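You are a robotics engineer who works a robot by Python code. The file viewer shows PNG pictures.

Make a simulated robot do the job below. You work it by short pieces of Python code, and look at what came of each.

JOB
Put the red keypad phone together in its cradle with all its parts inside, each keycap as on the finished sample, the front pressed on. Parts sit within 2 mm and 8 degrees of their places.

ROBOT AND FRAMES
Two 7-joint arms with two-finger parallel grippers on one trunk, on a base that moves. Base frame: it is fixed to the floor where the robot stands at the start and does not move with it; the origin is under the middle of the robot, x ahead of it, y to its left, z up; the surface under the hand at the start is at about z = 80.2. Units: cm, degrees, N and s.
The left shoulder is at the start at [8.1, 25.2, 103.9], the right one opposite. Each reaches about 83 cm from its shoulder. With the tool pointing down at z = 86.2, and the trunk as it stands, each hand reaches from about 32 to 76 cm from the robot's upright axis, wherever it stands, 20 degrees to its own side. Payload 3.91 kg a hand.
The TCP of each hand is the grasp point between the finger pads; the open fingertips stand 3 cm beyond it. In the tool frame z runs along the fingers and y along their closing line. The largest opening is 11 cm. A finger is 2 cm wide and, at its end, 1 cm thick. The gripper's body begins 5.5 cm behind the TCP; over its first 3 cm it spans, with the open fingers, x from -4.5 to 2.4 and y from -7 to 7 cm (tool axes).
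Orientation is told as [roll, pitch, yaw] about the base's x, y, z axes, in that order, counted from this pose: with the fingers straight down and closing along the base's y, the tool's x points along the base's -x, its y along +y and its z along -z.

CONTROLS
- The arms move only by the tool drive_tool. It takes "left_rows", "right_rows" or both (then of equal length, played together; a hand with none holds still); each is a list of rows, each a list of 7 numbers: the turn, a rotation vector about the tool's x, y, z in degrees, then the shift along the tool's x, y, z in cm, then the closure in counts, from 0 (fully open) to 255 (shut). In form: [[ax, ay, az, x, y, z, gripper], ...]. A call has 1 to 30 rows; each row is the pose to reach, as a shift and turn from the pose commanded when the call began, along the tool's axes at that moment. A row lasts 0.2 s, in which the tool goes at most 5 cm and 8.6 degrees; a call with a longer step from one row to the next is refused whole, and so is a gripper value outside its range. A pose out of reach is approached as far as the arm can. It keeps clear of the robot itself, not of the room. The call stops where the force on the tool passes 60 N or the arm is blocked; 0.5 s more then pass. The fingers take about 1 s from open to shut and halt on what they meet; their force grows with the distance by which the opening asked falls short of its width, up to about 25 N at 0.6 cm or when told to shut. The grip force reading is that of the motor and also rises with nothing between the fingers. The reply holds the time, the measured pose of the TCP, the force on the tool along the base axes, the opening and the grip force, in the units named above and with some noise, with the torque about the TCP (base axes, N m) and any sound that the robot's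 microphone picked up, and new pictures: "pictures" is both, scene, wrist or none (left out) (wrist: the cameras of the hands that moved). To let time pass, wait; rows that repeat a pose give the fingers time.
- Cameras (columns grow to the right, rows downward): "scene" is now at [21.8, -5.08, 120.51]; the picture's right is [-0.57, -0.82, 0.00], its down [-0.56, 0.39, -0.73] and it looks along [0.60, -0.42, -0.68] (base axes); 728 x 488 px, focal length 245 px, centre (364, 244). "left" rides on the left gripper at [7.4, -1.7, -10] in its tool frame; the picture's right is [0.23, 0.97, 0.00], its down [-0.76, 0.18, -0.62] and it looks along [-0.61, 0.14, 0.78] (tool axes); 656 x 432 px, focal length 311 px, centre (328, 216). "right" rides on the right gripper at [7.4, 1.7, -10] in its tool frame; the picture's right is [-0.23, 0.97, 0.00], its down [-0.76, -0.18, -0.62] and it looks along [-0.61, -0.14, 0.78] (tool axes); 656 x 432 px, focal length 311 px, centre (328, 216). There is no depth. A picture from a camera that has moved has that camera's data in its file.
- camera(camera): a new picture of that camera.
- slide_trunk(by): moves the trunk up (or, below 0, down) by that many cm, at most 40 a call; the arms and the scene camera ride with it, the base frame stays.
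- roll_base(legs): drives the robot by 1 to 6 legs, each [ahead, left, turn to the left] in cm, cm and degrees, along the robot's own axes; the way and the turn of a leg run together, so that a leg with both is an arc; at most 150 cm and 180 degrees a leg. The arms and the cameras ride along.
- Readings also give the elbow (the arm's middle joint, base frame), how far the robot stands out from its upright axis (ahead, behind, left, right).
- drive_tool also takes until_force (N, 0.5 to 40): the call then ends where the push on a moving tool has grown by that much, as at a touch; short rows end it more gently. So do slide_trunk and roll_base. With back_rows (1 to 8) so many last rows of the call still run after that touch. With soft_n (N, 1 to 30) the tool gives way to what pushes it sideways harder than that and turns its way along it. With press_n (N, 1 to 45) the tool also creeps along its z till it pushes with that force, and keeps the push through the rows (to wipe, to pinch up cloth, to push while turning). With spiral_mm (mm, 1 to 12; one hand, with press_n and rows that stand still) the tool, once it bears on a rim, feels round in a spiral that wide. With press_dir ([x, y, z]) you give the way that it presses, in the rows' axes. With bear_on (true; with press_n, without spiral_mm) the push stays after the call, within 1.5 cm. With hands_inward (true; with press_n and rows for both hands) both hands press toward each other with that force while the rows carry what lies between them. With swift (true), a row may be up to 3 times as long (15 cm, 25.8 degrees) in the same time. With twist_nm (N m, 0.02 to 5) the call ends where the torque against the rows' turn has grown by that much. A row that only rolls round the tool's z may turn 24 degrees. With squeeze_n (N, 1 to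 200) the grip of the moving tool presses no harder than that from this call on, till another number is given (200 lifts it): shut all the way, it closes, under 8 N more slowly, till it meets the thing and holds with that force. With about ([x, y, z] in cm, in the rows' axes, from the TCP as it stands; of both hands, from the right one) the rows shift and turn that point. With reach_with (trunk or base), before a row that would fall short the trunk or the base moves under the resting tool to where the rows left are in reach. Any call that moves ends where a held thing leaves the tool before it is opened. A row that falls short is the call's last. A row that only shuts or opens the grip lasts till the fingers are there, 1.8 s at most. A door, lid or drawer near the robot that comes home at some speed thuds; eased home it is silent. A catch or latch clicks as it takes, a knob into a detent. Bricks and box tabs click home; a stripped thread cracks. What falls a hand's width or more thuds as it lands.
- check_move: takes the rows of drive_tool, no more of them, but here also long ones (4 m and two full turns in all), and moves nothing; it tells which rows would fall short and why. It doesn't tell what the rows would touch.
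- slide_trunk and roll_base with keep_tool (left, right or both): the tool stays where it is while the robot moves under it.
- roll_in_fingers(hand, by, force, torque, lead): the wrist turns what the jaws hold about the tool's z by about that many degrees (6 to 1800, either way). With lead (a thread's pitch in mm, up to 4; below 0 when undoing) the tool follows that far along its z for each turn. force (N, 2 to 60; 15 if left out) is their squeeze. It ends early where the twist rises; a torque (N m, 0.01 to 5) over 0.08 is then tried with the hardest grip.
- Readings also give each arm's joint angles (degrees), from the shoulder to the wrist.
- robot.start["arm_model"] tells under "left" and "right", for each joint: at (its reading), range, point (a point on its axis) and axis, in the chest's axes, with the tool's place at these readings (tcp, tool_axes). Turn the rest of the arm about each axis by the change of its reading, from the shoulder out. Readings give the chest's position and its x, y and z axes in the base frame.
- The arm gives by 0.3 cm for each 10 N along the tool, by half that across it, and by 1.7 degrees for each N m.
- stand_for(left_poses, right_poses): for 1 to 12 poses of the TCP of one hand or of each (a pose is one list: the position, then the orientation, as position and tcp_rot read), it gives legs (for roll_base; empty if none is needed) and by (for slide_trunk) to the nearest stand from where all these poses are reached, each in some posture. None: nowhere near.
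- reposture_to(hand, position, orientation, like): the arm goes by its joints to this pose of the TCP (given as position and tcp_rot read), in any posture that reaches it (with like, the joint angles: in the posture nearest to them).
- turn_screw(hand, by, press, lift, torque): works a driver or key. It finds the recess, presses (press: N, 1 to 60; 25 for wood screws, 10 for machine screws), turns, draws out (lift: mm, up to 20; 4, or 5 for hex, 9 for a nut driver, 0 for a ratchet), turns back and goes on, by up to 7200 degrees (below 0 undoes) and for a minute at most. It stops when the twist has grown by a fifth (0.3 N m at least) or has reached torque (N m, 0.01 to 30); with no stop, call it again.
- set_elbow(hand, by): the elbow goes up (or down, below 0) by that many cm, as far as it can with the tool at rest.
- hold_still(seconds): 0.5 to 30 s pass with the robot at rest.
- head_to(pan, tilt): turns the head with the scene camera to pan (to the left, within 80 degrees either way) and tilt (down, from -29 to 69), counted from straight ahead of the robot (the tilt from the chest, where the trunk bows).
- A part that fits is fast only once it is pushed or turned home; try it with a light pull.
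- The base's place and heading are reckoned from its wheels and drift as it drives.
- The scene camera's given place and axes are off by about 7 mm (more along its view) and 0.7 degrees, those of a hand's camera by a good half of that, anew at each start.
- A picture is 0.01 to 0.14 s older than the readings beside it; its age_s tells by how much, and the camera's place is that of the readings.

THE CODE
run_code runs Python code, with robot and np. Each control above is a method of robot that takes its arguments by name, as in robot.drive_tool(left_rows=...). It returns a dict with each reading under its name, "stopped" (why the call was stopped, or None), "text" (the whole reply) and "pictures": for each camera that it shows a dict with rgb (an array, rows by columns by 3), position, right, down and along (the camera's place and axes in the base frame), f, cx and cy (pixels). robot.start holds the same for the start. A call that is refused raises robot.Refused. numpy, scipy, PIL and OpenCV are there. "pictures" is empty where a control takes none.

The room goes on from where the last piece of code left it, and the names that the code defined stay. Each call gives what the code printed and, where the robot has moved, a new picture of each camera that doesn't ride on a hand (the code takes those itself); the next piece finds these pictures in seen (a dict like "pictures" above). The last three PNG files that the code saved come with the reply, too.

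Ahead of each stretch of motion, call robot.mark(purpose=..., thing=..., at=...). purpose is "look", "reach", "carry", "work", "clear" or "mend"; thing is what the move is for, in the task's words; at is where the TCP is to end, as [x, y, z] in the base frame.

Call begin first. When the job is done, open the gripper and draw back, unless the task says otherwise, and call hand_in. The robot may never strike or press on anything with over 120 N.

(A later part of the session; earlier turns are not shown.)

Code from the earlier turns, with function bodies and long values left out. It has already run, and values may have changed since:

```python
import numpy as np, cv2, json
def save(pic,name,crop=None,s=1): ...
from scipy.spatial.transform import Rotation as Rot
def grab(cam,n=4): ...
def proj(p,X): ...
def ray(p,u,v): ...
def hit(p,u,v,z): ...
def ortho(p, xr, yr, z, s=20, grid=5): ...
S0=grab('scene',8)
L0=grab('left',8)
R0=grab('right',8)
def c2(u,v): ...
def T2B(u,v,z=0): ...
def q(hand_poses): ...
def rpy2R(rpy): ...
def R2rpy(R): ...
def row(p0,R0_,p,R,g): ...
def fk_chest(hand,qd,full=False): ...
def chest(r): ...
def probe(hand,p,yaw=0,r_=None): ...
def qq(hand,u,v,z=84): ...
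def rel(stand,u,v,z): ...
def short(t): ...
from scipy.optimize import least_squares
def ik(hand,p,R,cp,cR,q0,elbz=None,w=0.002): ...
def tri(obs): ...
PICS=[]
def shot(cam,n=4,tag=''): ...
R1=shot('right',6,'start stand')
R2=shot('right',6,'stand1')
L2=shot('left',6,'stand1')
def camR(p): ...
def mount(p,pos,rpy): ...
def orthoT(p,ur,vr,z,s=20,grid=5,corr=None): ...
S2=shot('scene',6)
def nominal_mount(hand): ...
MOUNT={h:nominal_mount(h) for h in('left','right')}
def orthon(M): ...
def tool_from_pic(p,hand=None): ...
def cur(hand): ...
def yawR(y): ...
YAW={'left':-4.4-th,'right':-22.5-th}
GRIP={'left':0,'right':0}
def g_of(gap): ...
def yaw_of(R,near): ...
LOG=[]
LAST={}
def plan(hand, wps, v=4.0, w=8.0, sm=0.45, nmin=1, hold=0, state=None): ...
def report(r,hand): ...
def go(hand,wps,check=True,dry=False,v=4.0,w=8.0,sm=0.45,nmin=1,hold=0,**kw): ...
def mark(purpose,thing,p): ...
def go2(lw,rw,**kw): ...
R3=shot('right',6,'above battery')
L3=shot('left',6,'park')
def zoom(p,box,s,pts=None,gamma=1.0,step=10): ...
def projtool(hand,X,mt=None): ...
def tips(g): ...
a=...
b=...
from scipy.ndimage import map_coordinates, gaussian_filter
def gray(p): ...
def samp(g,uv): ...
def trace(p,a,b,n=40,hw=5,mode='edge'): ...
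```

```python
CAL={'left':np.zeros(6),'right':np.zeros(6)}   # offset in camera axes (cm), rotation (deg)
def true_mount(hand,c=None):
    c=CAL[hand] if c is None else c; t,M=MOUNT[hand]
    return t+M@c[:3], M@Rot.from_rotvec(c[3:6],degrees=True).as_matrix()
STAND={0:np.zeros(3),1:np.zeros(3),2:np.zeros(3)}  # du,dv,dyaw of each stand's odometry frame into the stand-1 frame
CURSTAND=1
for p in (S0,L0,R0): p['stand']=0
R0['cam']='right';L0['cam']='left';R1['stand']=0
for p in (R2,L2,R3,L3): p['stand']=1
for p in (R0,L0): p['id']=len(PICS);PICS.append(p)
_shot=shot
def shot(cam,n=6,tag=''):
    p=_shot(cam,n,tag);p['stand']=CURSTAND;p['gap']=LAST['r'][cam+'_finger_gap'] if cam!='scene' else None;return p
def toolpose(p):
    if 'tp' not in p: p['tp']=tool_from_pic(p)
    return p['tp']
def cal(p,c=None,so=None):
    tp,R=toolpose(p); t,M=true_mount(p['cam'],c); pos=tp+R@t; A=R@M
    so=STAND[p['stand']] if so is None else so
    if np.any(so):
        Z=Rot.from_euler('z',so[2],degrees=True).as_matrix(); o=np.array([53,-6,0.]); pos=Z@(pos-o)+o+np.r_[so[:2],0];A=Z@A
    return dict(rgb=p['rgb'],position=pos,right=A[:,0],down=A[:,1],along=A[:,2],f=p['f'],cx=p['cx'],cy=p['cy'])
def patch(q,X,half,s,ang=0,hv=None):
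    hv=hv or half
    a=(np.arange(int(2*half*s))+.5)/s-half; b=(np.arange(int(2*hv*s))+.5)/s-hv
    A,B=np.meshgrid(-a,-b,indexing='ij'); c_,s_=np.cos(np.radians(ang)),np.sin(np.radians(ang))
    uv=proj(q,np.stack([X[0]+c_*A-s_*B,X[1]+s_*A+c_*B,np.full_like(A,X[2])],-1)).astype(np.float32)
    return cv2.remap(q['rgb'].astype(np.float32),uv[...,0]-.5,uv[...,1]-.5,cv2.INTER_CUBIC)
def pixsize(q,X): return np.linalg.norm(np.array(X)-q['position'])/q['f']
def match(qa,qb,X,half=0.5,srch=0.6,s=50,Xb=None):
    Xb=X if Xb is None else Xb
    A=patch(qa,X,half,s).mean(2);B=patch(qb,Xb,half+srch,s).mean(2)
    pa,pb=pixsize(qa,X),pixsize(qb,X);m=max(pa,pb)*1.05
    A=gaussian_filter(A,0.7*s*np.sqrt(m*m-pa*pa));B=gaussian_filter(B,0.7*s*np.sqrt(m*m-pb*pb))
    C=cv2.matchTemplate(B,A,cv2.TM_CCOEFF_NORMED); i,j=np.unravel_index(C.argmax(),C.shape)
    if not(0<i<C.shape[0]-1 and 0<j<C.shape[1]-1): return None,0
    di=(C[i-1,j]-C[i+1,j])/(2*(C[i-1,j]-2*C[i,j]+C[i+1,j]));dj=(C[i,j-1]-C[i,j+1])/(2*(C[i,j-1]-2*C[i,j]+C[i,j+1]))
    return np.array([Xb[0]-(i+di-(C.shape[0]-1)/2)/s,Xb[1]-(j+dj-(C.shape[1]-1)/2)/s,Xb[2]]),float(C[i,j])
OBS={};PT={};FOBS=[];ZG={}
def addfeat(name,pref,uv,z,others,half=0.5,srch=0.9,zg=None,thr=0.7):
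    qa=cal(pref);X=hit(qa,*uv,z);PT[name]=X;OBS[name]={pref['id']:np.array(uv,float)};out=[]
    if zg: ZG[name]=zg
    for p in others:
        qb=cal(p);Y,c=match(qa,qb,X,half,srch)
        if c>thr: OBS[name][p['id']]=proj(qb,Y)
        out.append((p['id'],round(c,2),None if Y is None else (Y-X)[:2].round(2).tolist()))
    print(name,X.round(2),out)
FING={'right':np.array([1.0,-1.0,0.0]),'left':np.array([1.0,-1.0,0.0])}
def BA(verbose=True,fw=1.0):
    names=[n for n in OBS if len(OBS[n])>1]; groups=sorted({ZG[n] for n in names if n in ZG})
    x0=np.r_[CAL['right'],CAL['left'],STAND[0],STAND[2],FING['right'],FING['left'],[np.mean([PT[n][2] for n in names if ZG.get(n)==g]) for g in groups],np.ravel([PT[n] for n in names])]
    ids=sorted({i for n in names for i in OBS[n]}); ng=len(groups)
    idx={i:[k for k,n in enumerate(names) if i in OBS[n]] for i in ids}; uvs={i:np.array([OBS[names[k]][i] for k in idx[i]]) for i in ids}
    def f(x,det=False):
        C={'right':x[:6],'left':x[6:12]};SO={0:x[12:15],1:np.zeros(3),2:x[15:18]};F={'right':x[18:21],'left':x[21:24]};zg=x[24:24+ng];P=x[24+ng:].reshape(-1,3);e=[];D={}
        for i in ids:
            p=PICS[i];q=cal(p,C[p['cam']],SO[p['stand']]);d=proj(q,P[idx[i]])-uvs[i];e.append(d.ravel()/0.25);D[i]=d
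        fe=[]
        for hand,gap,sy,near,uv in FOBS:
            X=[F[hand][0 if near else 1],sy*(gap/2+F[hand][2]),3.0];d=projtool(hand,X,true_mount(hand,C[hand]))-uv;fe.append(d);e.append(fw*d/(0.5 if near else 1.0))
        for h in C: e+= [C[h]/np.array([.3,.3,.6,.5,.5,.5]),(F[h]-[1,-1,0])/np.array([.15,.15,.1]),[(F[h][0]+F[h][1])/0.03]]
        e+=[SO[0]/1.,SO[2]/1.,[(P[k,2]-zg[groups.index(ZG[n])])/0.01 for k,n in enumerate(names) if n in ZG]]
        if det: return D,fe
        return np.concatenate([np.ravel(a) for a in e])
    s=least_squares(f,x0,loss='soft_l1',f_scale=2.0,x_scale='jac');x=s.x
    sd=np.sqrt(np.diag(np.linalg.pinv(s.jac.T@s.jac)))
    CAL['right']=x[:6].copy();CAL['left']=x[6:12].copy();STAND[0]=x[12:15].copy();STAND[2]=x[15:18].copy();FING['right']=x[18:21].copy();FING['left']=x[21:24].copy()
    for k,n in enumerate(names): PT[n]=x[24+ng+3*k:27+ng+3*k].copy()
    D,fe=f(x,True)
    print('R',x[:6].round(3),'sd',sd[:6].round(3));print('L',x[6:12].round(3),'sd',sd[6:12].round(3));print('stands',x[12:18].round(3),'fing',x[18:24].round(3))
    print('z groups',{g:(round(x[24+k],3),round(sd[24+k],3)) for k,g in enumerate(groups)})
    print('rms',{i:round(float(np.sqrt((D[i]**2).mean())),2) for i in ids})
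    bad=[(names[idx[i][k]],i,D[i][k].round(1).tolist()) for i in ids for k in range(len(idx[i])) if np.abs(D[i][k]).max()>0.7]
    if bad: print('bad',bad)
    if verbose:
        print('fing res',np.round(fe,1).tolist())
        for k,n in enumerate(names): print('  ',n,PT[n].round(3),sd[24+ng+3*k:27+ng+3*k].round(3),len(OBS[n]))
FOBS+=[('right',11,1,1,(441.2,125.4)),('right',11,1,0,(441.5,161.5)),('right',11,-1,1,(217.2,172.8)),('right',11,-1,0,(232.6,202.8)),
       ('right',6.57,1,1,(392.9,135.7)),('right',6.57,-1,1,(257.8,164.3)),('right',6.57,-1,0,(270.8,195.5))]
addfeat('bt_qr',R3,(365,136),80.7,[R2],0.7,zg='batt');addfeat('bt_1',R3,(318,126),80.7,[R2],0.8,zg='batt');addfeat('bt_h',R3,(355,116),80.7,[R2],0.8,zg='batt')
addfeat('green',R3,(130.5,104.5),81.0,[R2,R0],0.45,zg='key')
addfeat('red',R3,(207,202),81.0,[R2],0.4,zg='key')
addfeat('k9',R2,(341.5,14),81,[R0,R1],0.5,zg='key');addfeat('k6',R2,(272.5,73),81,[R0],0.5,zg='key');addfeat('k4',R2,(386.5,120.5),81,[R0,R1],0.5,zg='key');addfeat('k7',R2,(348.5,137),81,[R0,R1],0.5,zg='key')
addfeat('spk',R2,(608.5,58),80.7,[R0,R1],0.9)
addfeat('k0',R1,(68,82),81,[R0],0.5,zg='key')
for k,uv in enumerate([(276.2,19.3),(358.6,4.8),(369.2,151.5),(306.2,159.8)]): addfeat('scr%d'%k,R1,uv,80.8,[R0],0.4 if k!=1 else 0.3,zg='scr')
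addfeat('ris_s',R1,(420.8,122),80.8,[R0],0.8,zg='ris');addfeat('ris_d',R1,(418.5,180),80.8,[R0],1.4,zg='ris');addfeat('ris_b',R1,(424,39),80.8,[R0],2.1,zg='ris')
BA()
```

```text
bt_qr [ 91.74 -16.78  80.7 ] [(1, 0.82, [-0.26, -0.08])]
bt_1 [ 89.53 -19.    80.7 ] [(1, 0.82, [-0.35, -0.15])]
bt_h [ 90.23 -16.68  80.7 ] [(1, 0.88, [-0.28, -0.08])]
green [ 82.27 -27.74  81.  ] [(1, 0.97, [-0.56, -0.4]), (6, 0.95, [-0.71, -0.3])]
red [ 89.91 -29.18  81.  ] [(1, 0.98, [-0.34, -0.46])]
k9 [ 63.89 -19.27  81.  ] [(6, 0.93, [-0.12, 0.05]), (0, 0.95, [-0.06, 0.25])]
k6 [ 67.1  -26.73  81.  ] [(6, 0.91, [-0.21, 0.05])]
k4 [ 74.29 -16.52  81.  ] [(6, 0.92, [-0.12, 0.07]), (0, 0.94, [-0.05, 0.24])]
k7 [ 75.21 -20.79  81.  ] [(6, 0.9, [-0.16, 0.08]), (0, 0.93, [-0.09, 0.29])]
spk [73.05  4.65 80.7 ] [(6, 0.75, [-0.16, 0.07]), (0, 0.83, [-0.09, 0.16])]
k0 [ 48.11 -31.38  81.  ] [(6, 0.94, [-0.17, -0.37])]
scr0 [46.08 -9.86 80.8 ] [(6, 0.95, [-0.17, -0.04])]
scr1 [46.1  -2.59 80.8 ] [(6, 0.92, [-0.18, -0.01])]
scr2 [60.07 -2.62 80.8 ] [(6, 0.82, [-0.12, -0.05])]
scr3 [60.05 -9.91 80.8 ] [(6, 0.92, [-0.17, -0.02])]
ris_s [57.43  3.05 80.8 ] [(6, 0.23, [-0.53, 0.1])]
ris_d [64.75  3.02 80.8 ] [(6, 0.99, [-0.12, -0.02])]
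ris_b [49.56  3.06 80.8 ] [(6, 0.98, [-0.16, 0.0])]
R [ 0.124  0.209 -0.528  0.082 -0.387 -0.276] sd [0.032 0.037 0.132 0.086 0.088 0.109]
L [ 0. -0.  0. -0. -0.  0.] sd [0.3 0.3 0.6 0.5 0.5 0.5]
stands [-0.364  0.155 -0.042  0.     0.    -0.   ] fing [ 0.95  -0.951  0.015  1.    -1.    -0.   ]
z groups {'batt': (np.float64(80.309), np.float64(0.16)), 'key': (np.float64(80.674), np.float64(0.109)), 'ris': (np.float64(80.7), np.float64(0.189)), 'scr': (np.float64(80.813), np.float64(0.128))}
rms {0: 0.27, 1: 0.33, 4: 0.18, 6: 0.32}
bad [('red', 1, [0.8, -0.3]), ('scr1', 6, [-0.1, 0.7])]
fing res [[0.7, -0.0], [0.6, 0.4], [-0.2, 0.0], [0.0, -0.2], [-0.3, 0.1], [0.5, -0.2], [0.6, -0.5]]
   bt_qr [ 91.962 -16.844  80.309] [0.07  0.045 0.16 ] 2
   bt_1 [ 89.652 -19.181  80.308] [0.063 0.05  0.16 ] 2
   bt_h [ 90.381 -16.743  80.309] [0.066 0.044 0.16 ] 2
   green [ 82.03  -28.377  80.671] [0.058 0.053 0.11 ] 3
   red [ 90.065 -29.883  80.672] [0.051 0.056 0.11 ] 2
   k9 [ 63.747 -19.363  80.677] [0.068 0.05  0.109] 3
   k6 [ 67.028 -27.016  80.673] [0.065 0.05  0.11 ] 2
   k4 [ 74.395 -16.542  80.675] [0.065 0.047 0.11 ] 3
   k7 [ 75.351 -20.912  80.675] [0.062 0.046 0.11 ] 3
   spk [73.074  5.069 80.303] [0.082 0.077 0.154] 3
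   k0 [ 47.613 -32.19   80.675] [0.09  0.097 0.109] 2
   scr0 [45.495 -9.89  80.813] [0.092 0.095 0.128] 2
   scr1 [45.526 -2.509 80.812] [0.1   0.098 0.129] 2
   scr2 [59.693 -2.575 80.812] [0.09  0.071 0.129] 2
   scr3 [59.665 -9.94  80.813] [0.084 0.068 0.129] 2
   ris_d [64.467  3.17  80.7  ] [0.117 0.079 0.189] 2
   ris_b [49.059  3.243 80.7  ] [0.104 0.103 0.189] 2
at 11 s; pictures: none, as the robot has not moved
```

```python
def rectfit_pts(P):
    P=np.array(P)[:,:2];c=P.mean(0);a=(P[1]-P[0]+P[2]-P[3])/2;b=(P[3]-P[0]+P[2]-P[1])/2
    return c.round(3),np.linalg.norm(a).round(3),np.linalg.norm(b).round(3),np.degrees(np.arctan2(a[1],a[0])).round(2),np.degrees(np.arctan2(b[1],b[0])).round(2)
q3=cal(R3)
res=rectfit_pts([hit(q3,*uv,80.45) for uv in[(299.6,112.4),(374.6,96.8),(380.6,145.6),(311.6,158.8)]]);print(res)
c=res[0];yw=(res[3]-90+res[4])/2
mark('reach','battery',(*c,83.3))
r=go('right',[(*c,84.7,yw,5.6)],v=2.5)
R4=shot('right',6,'at battery');save(zoom(R4,(220,80,460,240),5),'a.png')
for n in('bt_qr','bt_1','bt_h','green','red'):
    Y,cc=match(cal(R3),cal(R4),PT[n],0.6 if n[0]=='b' else .45);print(n,cc,None if Y is None else (Y-PT[n]).round(3),proj(cal(R4),PT[n]).round(1))
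```

```text
(array([ 90.649, -17.951]), np.float64(4.904), np.float64(3.401), np.float64(69.66), np.float64(-20.46))
right t=12.0 p=[ 90.69 -17.86  84.72] rpy=[-0.07 -0.1 ] yaw=-20.29 gap=5.6 gf=0.1 F=[ 0.4 -0.5  0.2] el=[ 66. -37. 106.] q=[128, 30, -102, 57, 98, -85, 65] stop=None
   extra: {"right joints allow a turn about the tool's z of": [110.0, -230.0]}
bt_qr 0 None [356.8 162.4]
bt_1 0 None [296.5 151.4]
bt_h 0 None [343.  138.5]
green 0.9937281012535095 [ 0.039 -0.135  0.   ] [ 55.6 130.3]
red 0.9887474179267883 [ 0.093 -0.139  0.   ] [168.  241.3]
at 12 s; pictures: scene, a.png
```

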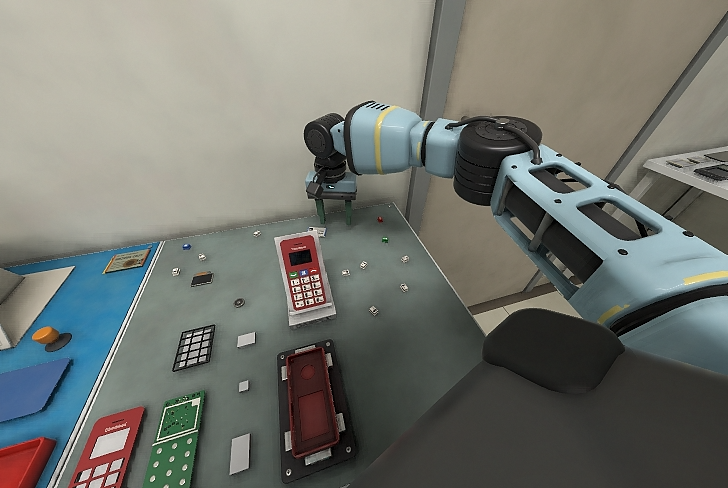

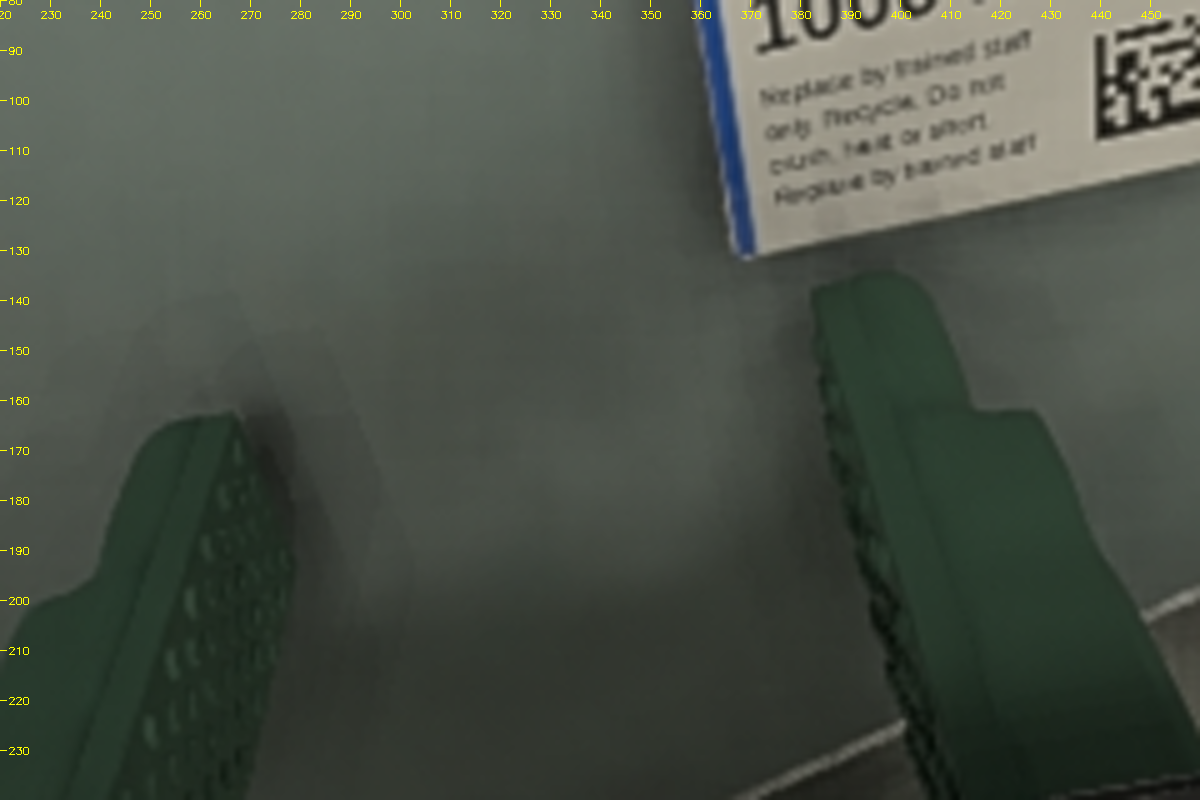

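```python
print(r['text'])
R4b=shot('right',6,'at battery');save(zoom(R4b,(0,0,656,300),2,step=50),'a.png')
save(ortho(cal(R4b),(79,97),(-32,-2),80.45,45,1),'b.png')
S4=shot('scene');save(np.vstack([zoom(S2,(150,190,450,330),4,step=50),zoom(S4,(150,190,450,330),4,step=50)]),'c.png')
```

```text
time_s: 12.0
left_position: [56.49, 15.46, 103.37]
left_tcp_rot: [0.0, 0.0, -4.4]
left_ft_force: [-0.3, -0.4, 0.0]
left_ft_torque: [0.03, 0.03, 0.0]
left_finger_gap: 11.0
left_grip_force: 0.1
left_joint angles: [143.5, 70.3, -80.5, 114.3, -71.0, 112.5, -131.5]
left_elbow: [37.43, 36.07, 109.78]
right_position: [76.82, -51.47, 84.79]
right_tcp_rot: [-0.2, -0.1, -43.1]
right_ft_force: [0.2, -0.6, 0.2]
right_ft_torque: [0.03, -0.01, 0.01]
right_finger_gap: 5.6
right_grip_force: 0.1
right_joint angles: [128.2, 30.1, -101.8, 57.0, 98.4, -84.6, 64.7]
right_elbow: [47.03, -59.87, 106.42]
right joints allow a turn about the tool's z of: [110.0, -230.0]
trunk travel left (down, up): [-30.2, 21.2]
robot x, y, heading: [12.32, -17.75, -4.4]
stands out: [72.4, 31.5, 62.6, 46.5]
chest position: [18.54, -18.21, 105.45]
chest axes: [[0.8328, -0.0646, -0.5497], [0.0774, 0.997, 0.0], [0.5481, -0.0425, 0.8354]]
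head pan, tilt: [-34.9, 43.0]
at 12 s; pictures: a.png, b.png, c.png
```

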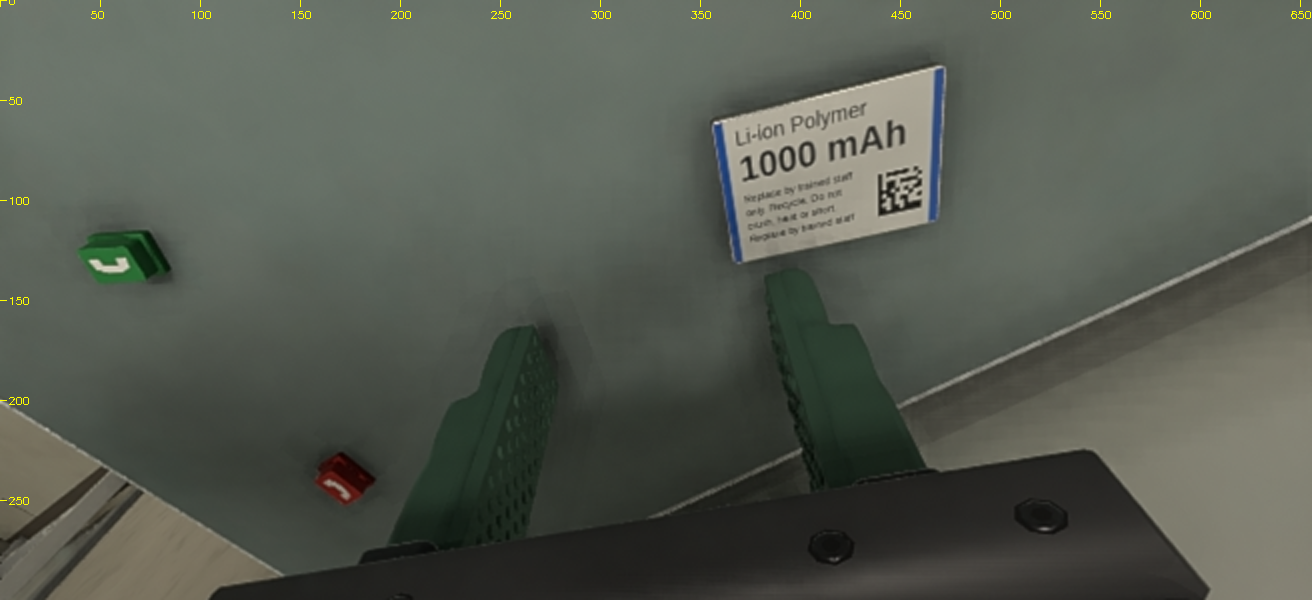

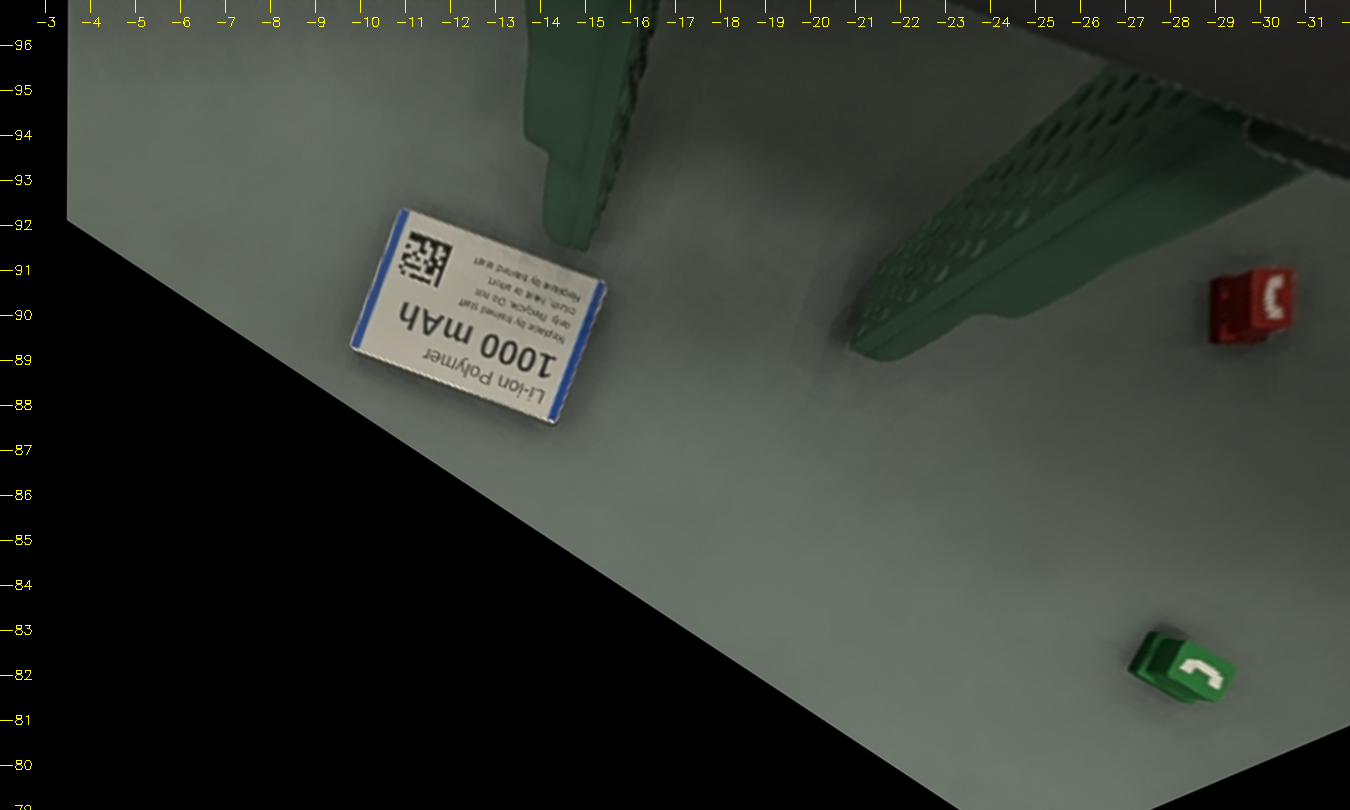

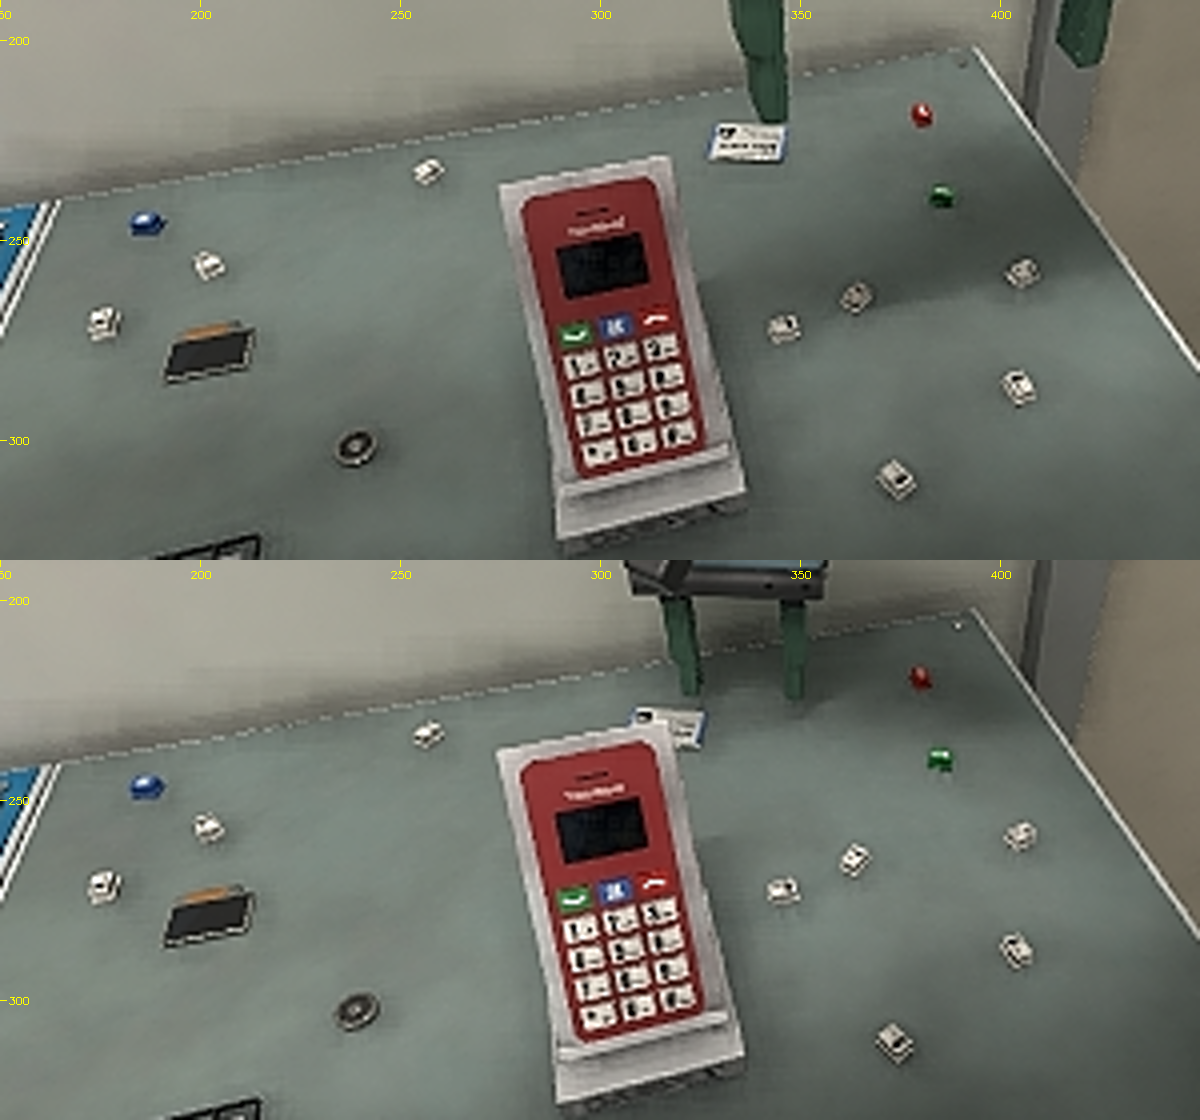

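```python
def addobs(p,names,half=0.45,srch=0.5,thr=0.8,ref=None):
    out=[]
    for n in names:
        i0=ref if ref is not None else min(OBS[n],key=lambda i:pixsize(cal(PICS[i]),PT[n]) if i!=p['id'] else 9)
        qa=cal(PICS[i0]);X=hit(qa,*OBS[n][i0],PT[n][2]);qb=cal(p);uv=proj(qb,X)
        if not(8<uv[0]<648 and 6<uv[1]<300): out.append((n,'out'));continue
        Y,c=match(qa,qb,X,HALF.get(n,half),srch)
        if c>thr: OBS[n][p['id']]=proj(qb,Y)
        out.append((n,round(c,2),None if Y is None else (Y-X)[:2].round(2).tolist()))
    print(out)
HALF={}
addobs(R4b,['green','red'])
FOBS+=[('right',5.6,1,1,(382.2,137.9)),('right',5.6,-1,1,(267.2,162.3)),('right',5.6,-1,0,(279.2,193.0))]
BA(False)
def edgefit(q,c,z,ang,a,b,hw=0.25,frac=0.8,sides=(0,1,2,3),pol=None,s=100,col=None,show=None,it=2):
    # rectangle with half sizes a (along ang) and b; sides 0:+a 1:-a 2:+b 3:-b; returns per-side offset and slope
    c=np.array(c[:2],float);g=gaussian_filter(gray(q) if col is None else q['rgb'].astype(float)@np.array(col),0.5);out={}
    ex=np.array([np.cos(np.radians(ang)),np.sin(np.radians(ang))]);ey=np.array([-ex[1],ex[0]]);o=np.arange(-hw,hw,0.005)
    for k in sides:
        n,t,d,L=[(ex,ey,a,b),(-ex,-ey,a,b),(ey,-ex,b,a),(-ey,ex,b,a)][k];ts=np.linspace(-L*frac,L*frac,40)
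        P=c+(d+o[None,:,None])*n+ts[:,None,None]*t;G=samp(g,proj(q,np.concatenate([P,np.full(P.shape[:2]+(1,),z)],-1)))
        G=np.gradient(G,axis=1);ps=[];tt=[]
        for j in range(0,40,8):
            m=G[j:j+8].mean(0);pl=None if pol is None else (pol[k] if hasattr(pol,'__len__') else pol);m=np.abs(m) if pl is None else m*pl
            ps.append(o[m.argmax()]);tt.append(ts[j:j+8].mean())
        sl,ic=np.polyfit(tt,ps,1);out[k]=(round(d+ic,3),round(-np.degrees(sl),2),round(float(np.std(ps-np.polyval([sl,ic],tt))),3))
    return out
q=cal(R4b);res=rectfit_pts([hit(q,*uv,80.6) for uv in[(356,60.5),(473,32.5),(468.5,110.5),(366.5,132.3)]]);print(res)
print(edgefit(q,res[0],80.6,res[3],res[1]/2,res[2]/2,pol=-1,hw=.12))
```

```text
[('green', 0.99, [0.04, -0.14]), ('red', 0.99, [0.09, -0.14])]
R [ 0.102  0.168 -0.572 -0.107 -0.293 -0.25 ] sd [0.028 0.03  0.107 0.068 0.081 0.099]
L [ 0. -0.  0.  0. -0.  0.] sd [0.3 0.3 0.6 0.5 0.5 0.5]
stands [-0.375  0.093  0.002  0.     0.     0.   ] fing [ 0.948 -0.951  0.028  1.    -1.     0.   ]
z groups {'batt': (np.float64(80.547), np.float64(0.138)), 'key': (np.float64(80.814), np.float64(0.09)), 'ris': (np.float64(80.933), np.float64(0.17)), 'scr': (np.float64(80.97), np.float64(0.112))}
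rms {0: 0.25, 1: 0.34, 4: 0.47, 6: 0.3, 9: 0.19}
bad [('green', 1, [0.7, 0.0]), ('red', 1, [0.7, -0.3]), ('green', 4, [-0.4, 1.0]), ('red', 4, [-0.2, 1.0])]
(array([ 89.926, -12.637]), np.float64(4.866), np.float64(3.325), np.float64(69.4), np.float64(-21.0))
{0: (np.float64(2.463), np.float64(0.32), 0.003), 1: (np.float64(2.441), np.float64(0.05), 0.002), 2: (np.float64(1.66), np.float64(0.47), 0.001), 3: (np.float64(1.66), np.float64(0.11), 0.001)}
at 12 s; pictures: none, as the robot has not moved
```

```python
for h,pr,Rr_,pc,Rc in LOG: print(h,(pr-pc).round(3),Rot.from_matrix(Rr_@Rc.T).as_rotvec(degrees=True).round(2),pc.round(3),R2rpy(Rc).round(2))
p,R=cur('left');print(p.round(3),R2rpy(R).round(3)); p,R=toolpose(L3);print(p.round(3),R2rpy(R).round(3))
print([ (p['id'],p['cam'],p.get('spread')) for p in PICS])
print(toolpose(R4)[0],toolpose(R4b)[0],cur('right')[0])
x=robot.camera(camera='right');print(x.keys())
```

```text
left [-0.002  0.059 -0.062] [ 0.05 -0.1   0.01] [ 46.155  35.999 103.412] [-0.11  0.12 18.24]
right [ 0.106 -0.103  0.259] [-0.13 -0.22 -0.17] [ 89.59  -18.322  89.831] [  0.25   0.25 -19.08]
right [ 0.024 -0.047  0.065] [-0.12  0.04 -0.16] [ 90.694 -17.865  84.725] [ -0.07  -0.1  -20.29]
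[ 46.243  35.995 103.38 ] [-0.061  0.067 18.192]
[ 46.155  35.999 103.412] [-0.115  0.115 18.239]
[(0, 'right', array([0., 0., 0.])), (1, 'right', array([0., 0., 0.])), (2, 'left', array([0., 0., 0.])), (3, 'scene', array([0., 0., 0.])), (4, 'right', array([0., 0., 0.])), (5, 'left', array([0., 0., 0.])), (6, 'right', None), (7, 'left', None), (8, 'right', array([0., 0., 0.])), (9, 'right', array([0., 0., 0.])), (10, 'scene', array([0., 0., 0.]))]
[ 90.69362229 -17.86496681  84.72454702] [ 90.69362229 -17.86496681  84.72454702] [ 90.69362229 -17.86496681  84.72454702]
dict_keys(['stopped', 'text', 'taken', 'pictures'])
at 12 s; pictures: none, as the robot has not moved
```

```python
def rect_from(q,c,z,ang,a,b,**kw):
    e=edgefit(q,c,z,ang,a,b,**kw);ex=np.array([np.cos(np.radians(ang)),np.sin(np.radians(ang))]);ey=np.array([-ex[1],ex[0]])
    d={k:e[k][0] for k in e}
    da=(d[0]-d[1])/2 if 0 in d and 1 in d else (d[0]-a if 0 in d else (a-d[1] if 1 in d else 0))
    db=(d[2]-d[3])/2 if 2 in d and 3 in d else (d[2]-b if 2 in d else (b-d[3] if 3 in d else 0))
    w={k:(b if k<2 else a)**3 for k in e}; an=ang+sum(w[k]*e[k][1] for k in e)/sum(w.values())
    return np.array(c[:2])+da*ex+db*ey,an,{k:tuple(float(x) for x in e[k]) for k in e}
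c,an,e=rect_from(cal(R4b),res[0],80.6,res[3],2.45,1.66,pol=-1,hw=.12);print(c,an,e)
mark('mend','battery',(*c,83.4))
r=go('right',[(*c,84.6,an-90,5.6)],v=2.5)
R5=shot('right',6,'at battery');save(zoom(R5,(220,80,460,240),5),'a.png')
print(rect_from(cal(R5),c,80.6,an,2.45,1.66,pol=-1,hw=.15,sides=(0,1,2,3)))
addobs(R5,['green','red'])
```

```text
[ 89.93069013 -12.62594321] 69.61559862878514 {0: (2.464, 0.21, 0.002), 1: (2.44, -0.0, 0.0), 2: (1.659, 0.43, 0.001), 3: (1.66, 0.07, 0.003)}
right t=13.4 p=[ 90.18 -12.65  84.72] rpy=[-0.16 -0.14] yaw=-20.40 gap=5.6 gf=0.0 F=[-0.9  0.6  0.6] el=[ 67. -33. 106.] q=[129, 23, -104, 53, 101, -84, 67] stop=None
   extra: {"right joints allow a turn about the tool's z of": [100.0, -240.0]}
(array([ 89.98141605, -12.64159187]), np.float64(69.21832578603964), {0: (2.508, 6.52, 0.065), 1: (2.502, -7.94, 0.054), 2: (1.645, 0.61, 0.126), 3: (1.751, -1.21, 0.054)})
[('green', 0.99, [0.03, -0.01]), ('red', 0.99, [0.1, -0.04])]
at 13 s; pictures: scene, a.png
```

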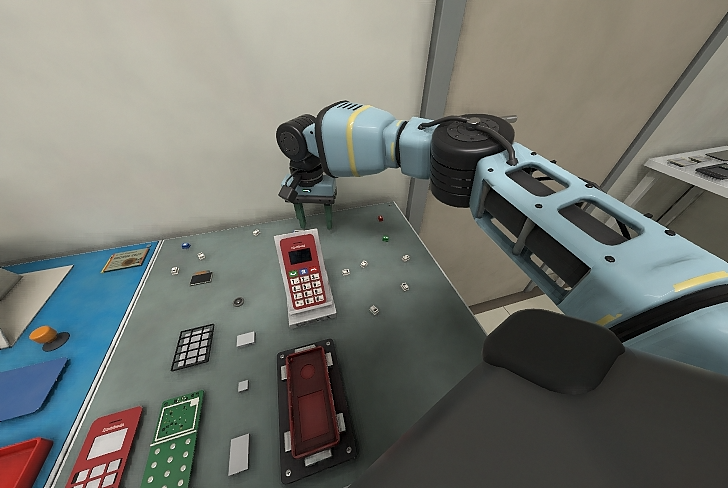

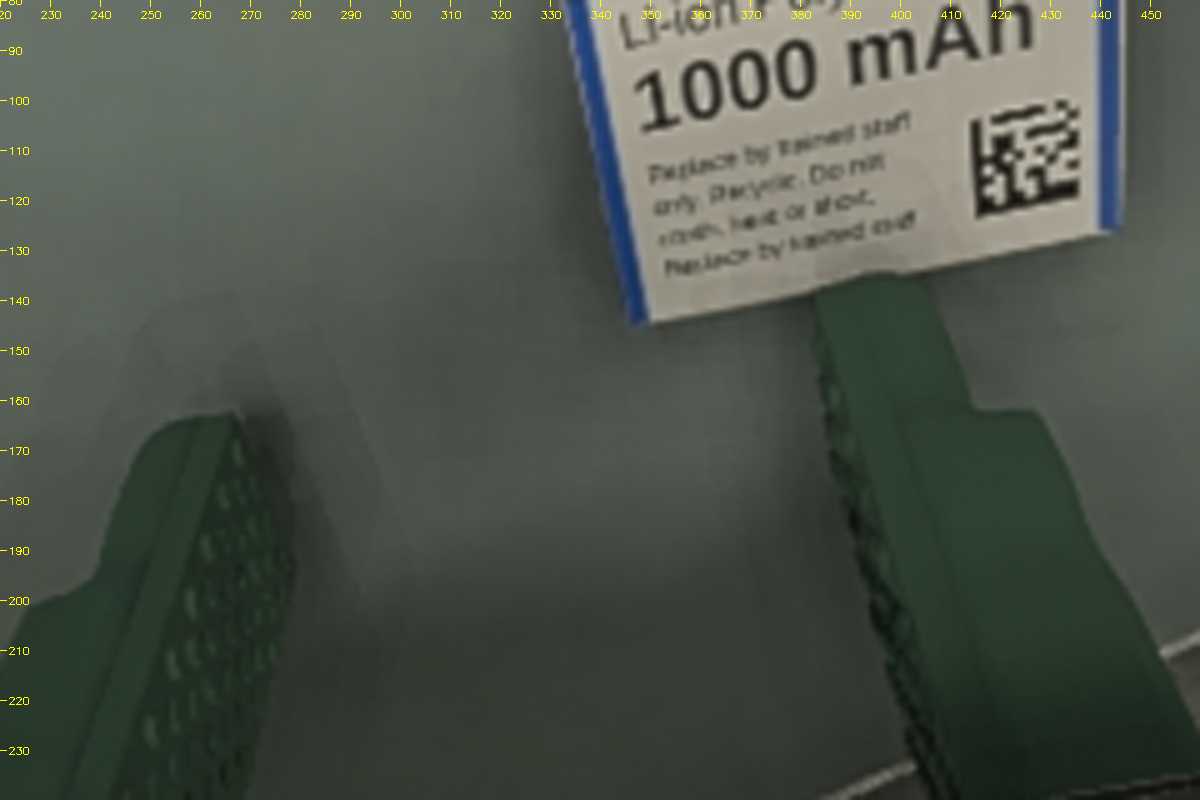

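```python
print(r['text'])
R5b=shot('right',6,'at battery');print(np.abs(R5b['rgb'].astype(int)-R5['rgb']).max())
save(zoom(R5b,(0,0,656,300),2,step=50),'a.png')
save(ortho(cal(R5b),(79,97),(-28,2),80.6,45,1),'b.png')
```

```text
time_s: 13.4
left_position: [56.51, 15.45, 103.37]
left_tcp_rot: [0.0, 0.0, -4.4]
left_ft_force: [-0.5, -0.8, 0.4]
left_ft_torque: [0.02, -0.01, 0.0]
left_finger_gap: 11.0
left_grip_force: 0.0
left_joint angles: [144.0, 70.0, -80.2, 114.0, -70.6, 113.1, -131.4]
left_elbow: [37.62, 35.86, 109.22]
right_position: [78.27, -46.63, 84.78]
right_tcp_rot: [-0.2, -0.1, -43.1]
right_ft_force: [-0.6, 0.9, 0.6]
right_ft_torque: [0.01, -0.01, -0.05]
right_finger_gap: 5.6
right_grip_force: 0.0
right_joint angles: [129.2, 22.9, -103.6, 52.6, 100.8, -84.2, 67.2]
right_elbow: [49.26, -56.25, 106.33]
right joints allow a turn about the tool's z of: [100.0, -240.0]
trunk travel left (down, up): [-30.2, 21.2]
robot x, y, heading: [12.32, -17.75, -4.4]
stands out: [73.5, 31.5, 62.5, 42.8]
chest position: [18.55, -18.21, 105.11]
chest axes: [[0.8306, -0.0645, -0.5532], [0.0774, 0.997, 0.0], [0.5515, -0.0428, 0.8331]]
head pan, tilt: [-34.9, 43.0]
4
at 13 s; pictures: a.png, b.png
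```

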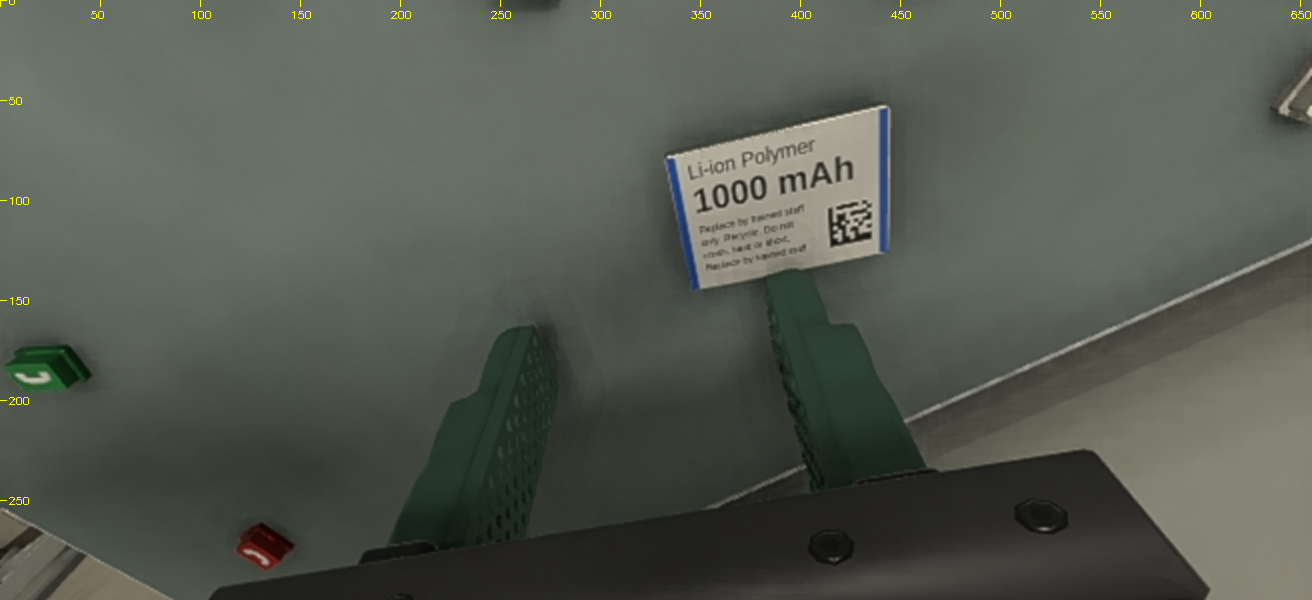

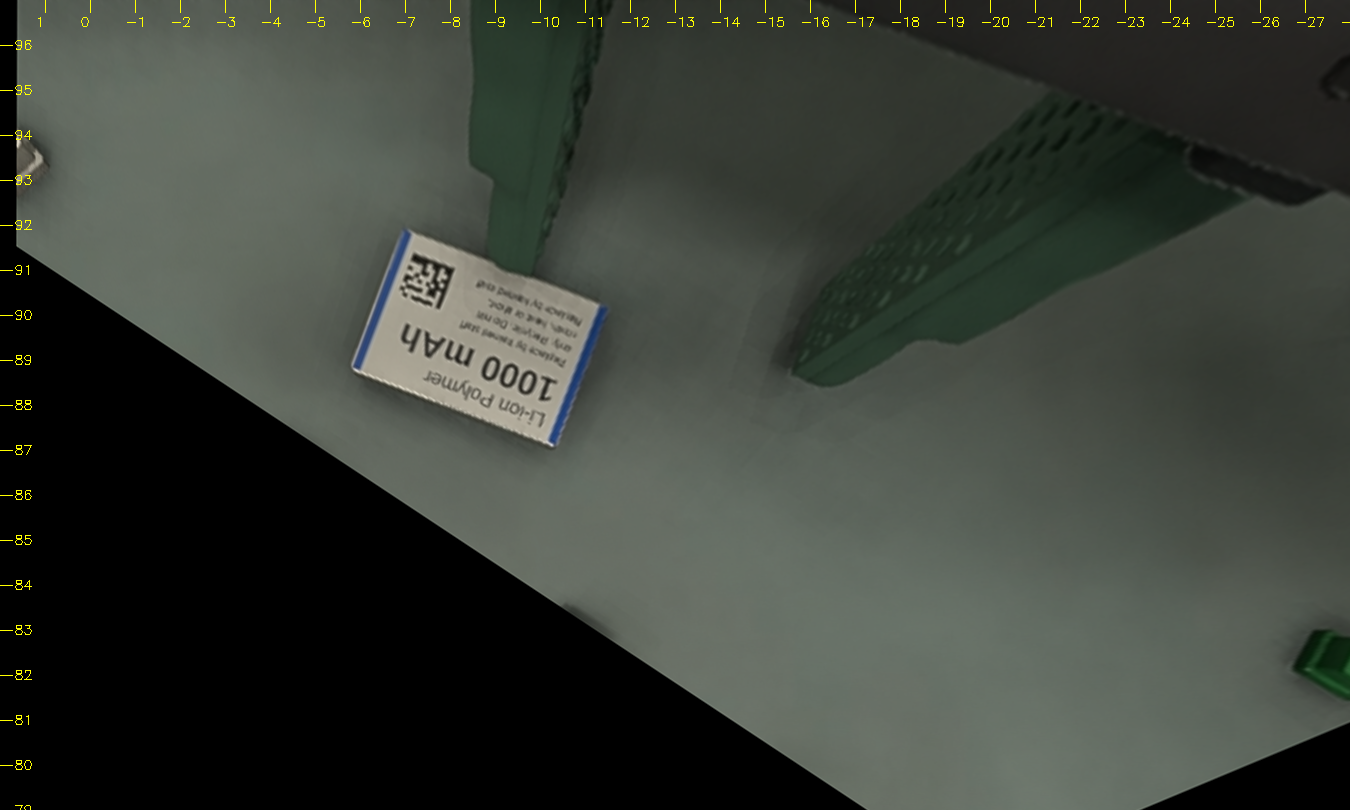

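```python
c1,an1,e=rect_from(cal(R5b),(89.45,-8.65),80.6,69.6,2.45,1.66,pol=-1,hw=.15);print(c1,an1,e)
r=robot.hold_still(seconds=1.0);report(r,'right')
R6=shot('right',6,'at battery')
save(ortho(cal(R6),(79,97),(-28,2),80.6,45,1),'b.png')
print(rect_from(cal(R6),c1,80.6,an1,2.45,1.66,pol=-1,hw=.15))
```

```text
[89.48209213 -8.63686246] 69.61899170536783 {0: (2.477, 0.05, 0.002), 1: (2.43, 3.1, 0.05), 2: (1.641, -0.32, 0.002), 3: (1.692, -0.61, 0.024)}
right t=14.4 p=[ 90.18 -12.68  84.76] rpy=[-0.1  -0.17] yaw=-20.39 gap=5.6 gf=0.2 F=[0.9 0.5 0.5] el=[ 67. -33. 106.] q=[129, 23, -104, 53, 101, -84, 67] stop=None
   extra: {'left_mean force': [-0.16, -0.26, 0.17], 'right_mean force': [-0.1, 0.14, 0.28]}
(array([89.51877554, -8.59555172]), np.float64(69.75246244078383), {0: (2.44, -0.0, 0.0), 1: (2.337, 3.89, 0.052), 2: (1.649, -0.29, 0.001), 3: (1.689, -0.57, 0.012)})
at 14 s; pictures: scene, b.png
```

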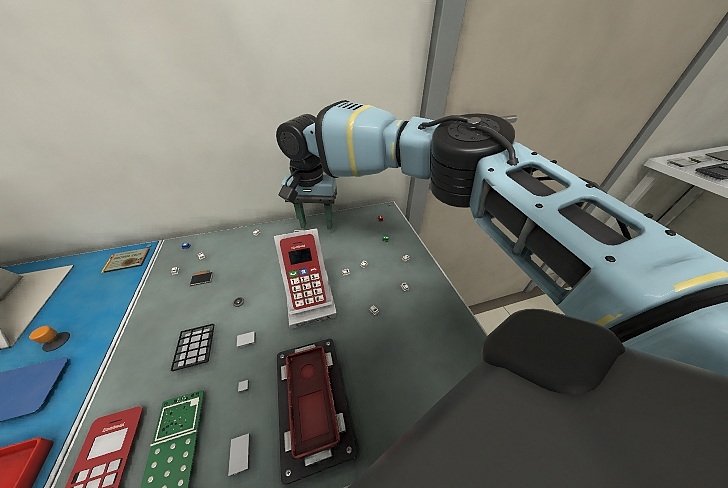

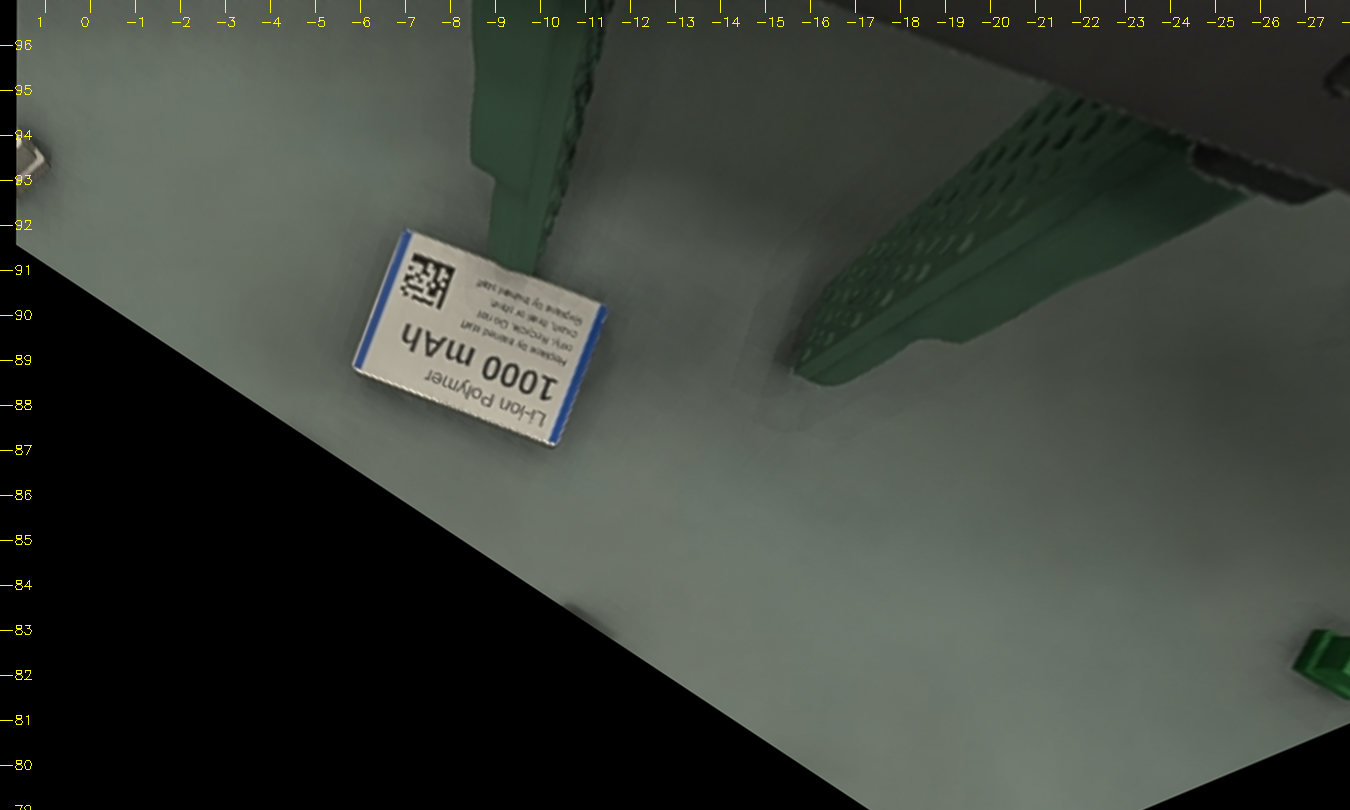

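```python
def pixshift(a,b,box):
    x0,y0,x1,y1=box;A=gray(a)[y0:y1,x0:x1].astype(np.float32);B=gray(b)[y0:y1,x0:x1].astype(np.float32)
    W=np.eye(2,3,dtype=np.float32);cc,W=cv2.findTransformECC(A,B,W,cv2.MOTION_TRANSLATION,(3,100,1e-6),None,3);return W[:,2].round(2)
X=np.r_[c1,80.6]
print('image shift',pixshift(R5b,R6,(350,70,440,125)),'pose-predicted',(proj(cal(R6),X)-proj(cal(R5b),X)).round(2))
X=PT['green'];print('image shift',pixshift(R5b,R6,(0,165,50,200)),'pose-predicted',(proj(cal(R6),X)-proj(cal(R5b),X)).round(2))
c=np.array([89.5,-8.63])
mark('mend','battery',(*c,83.4))
r=go('right',[(*c,84.5,69.6-90,5.6)],v=2.0)
R7=shot('right',6,'at battery');save(zoom(R7,(220,80,460,240),5),'a.png')
print(rect_from(cal(R7),c,80.6,69.6,2.45,1.66,pol=-1,hw=.15))
```

```text
image shift [ 0.17 -0.47] pose-predicted [ 0.41 -0.84]
image shift [ 0.63 -0.44] pose-predicted [ 0.4  -0.63]
right t=15.7 p=[89.2  -8.85 84.42] rpy=[-0.19 -0.17] yaw=-20.96 gap=5.6 gf=0.1 F=[-1.  -0.1  0.7] el=[ 67. -30. 106.] q=[128, 17, -102, 49, 100, -85, 70] stop=None
   extra: {"right joints allow a turn about the tool's z of": [100.0, -240.0]}
(array([89.40033863, -8.69429317]), np.float64(69.1710089297324), {0: (2.3, -0.0, 0.0), 1: (2.49, -0.53, 0.0), 2: (1.761, -0.43, 0.001), 3: (1.619, -0.53, 0.001)})
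at 16 s; pictures: scene, a.png
```

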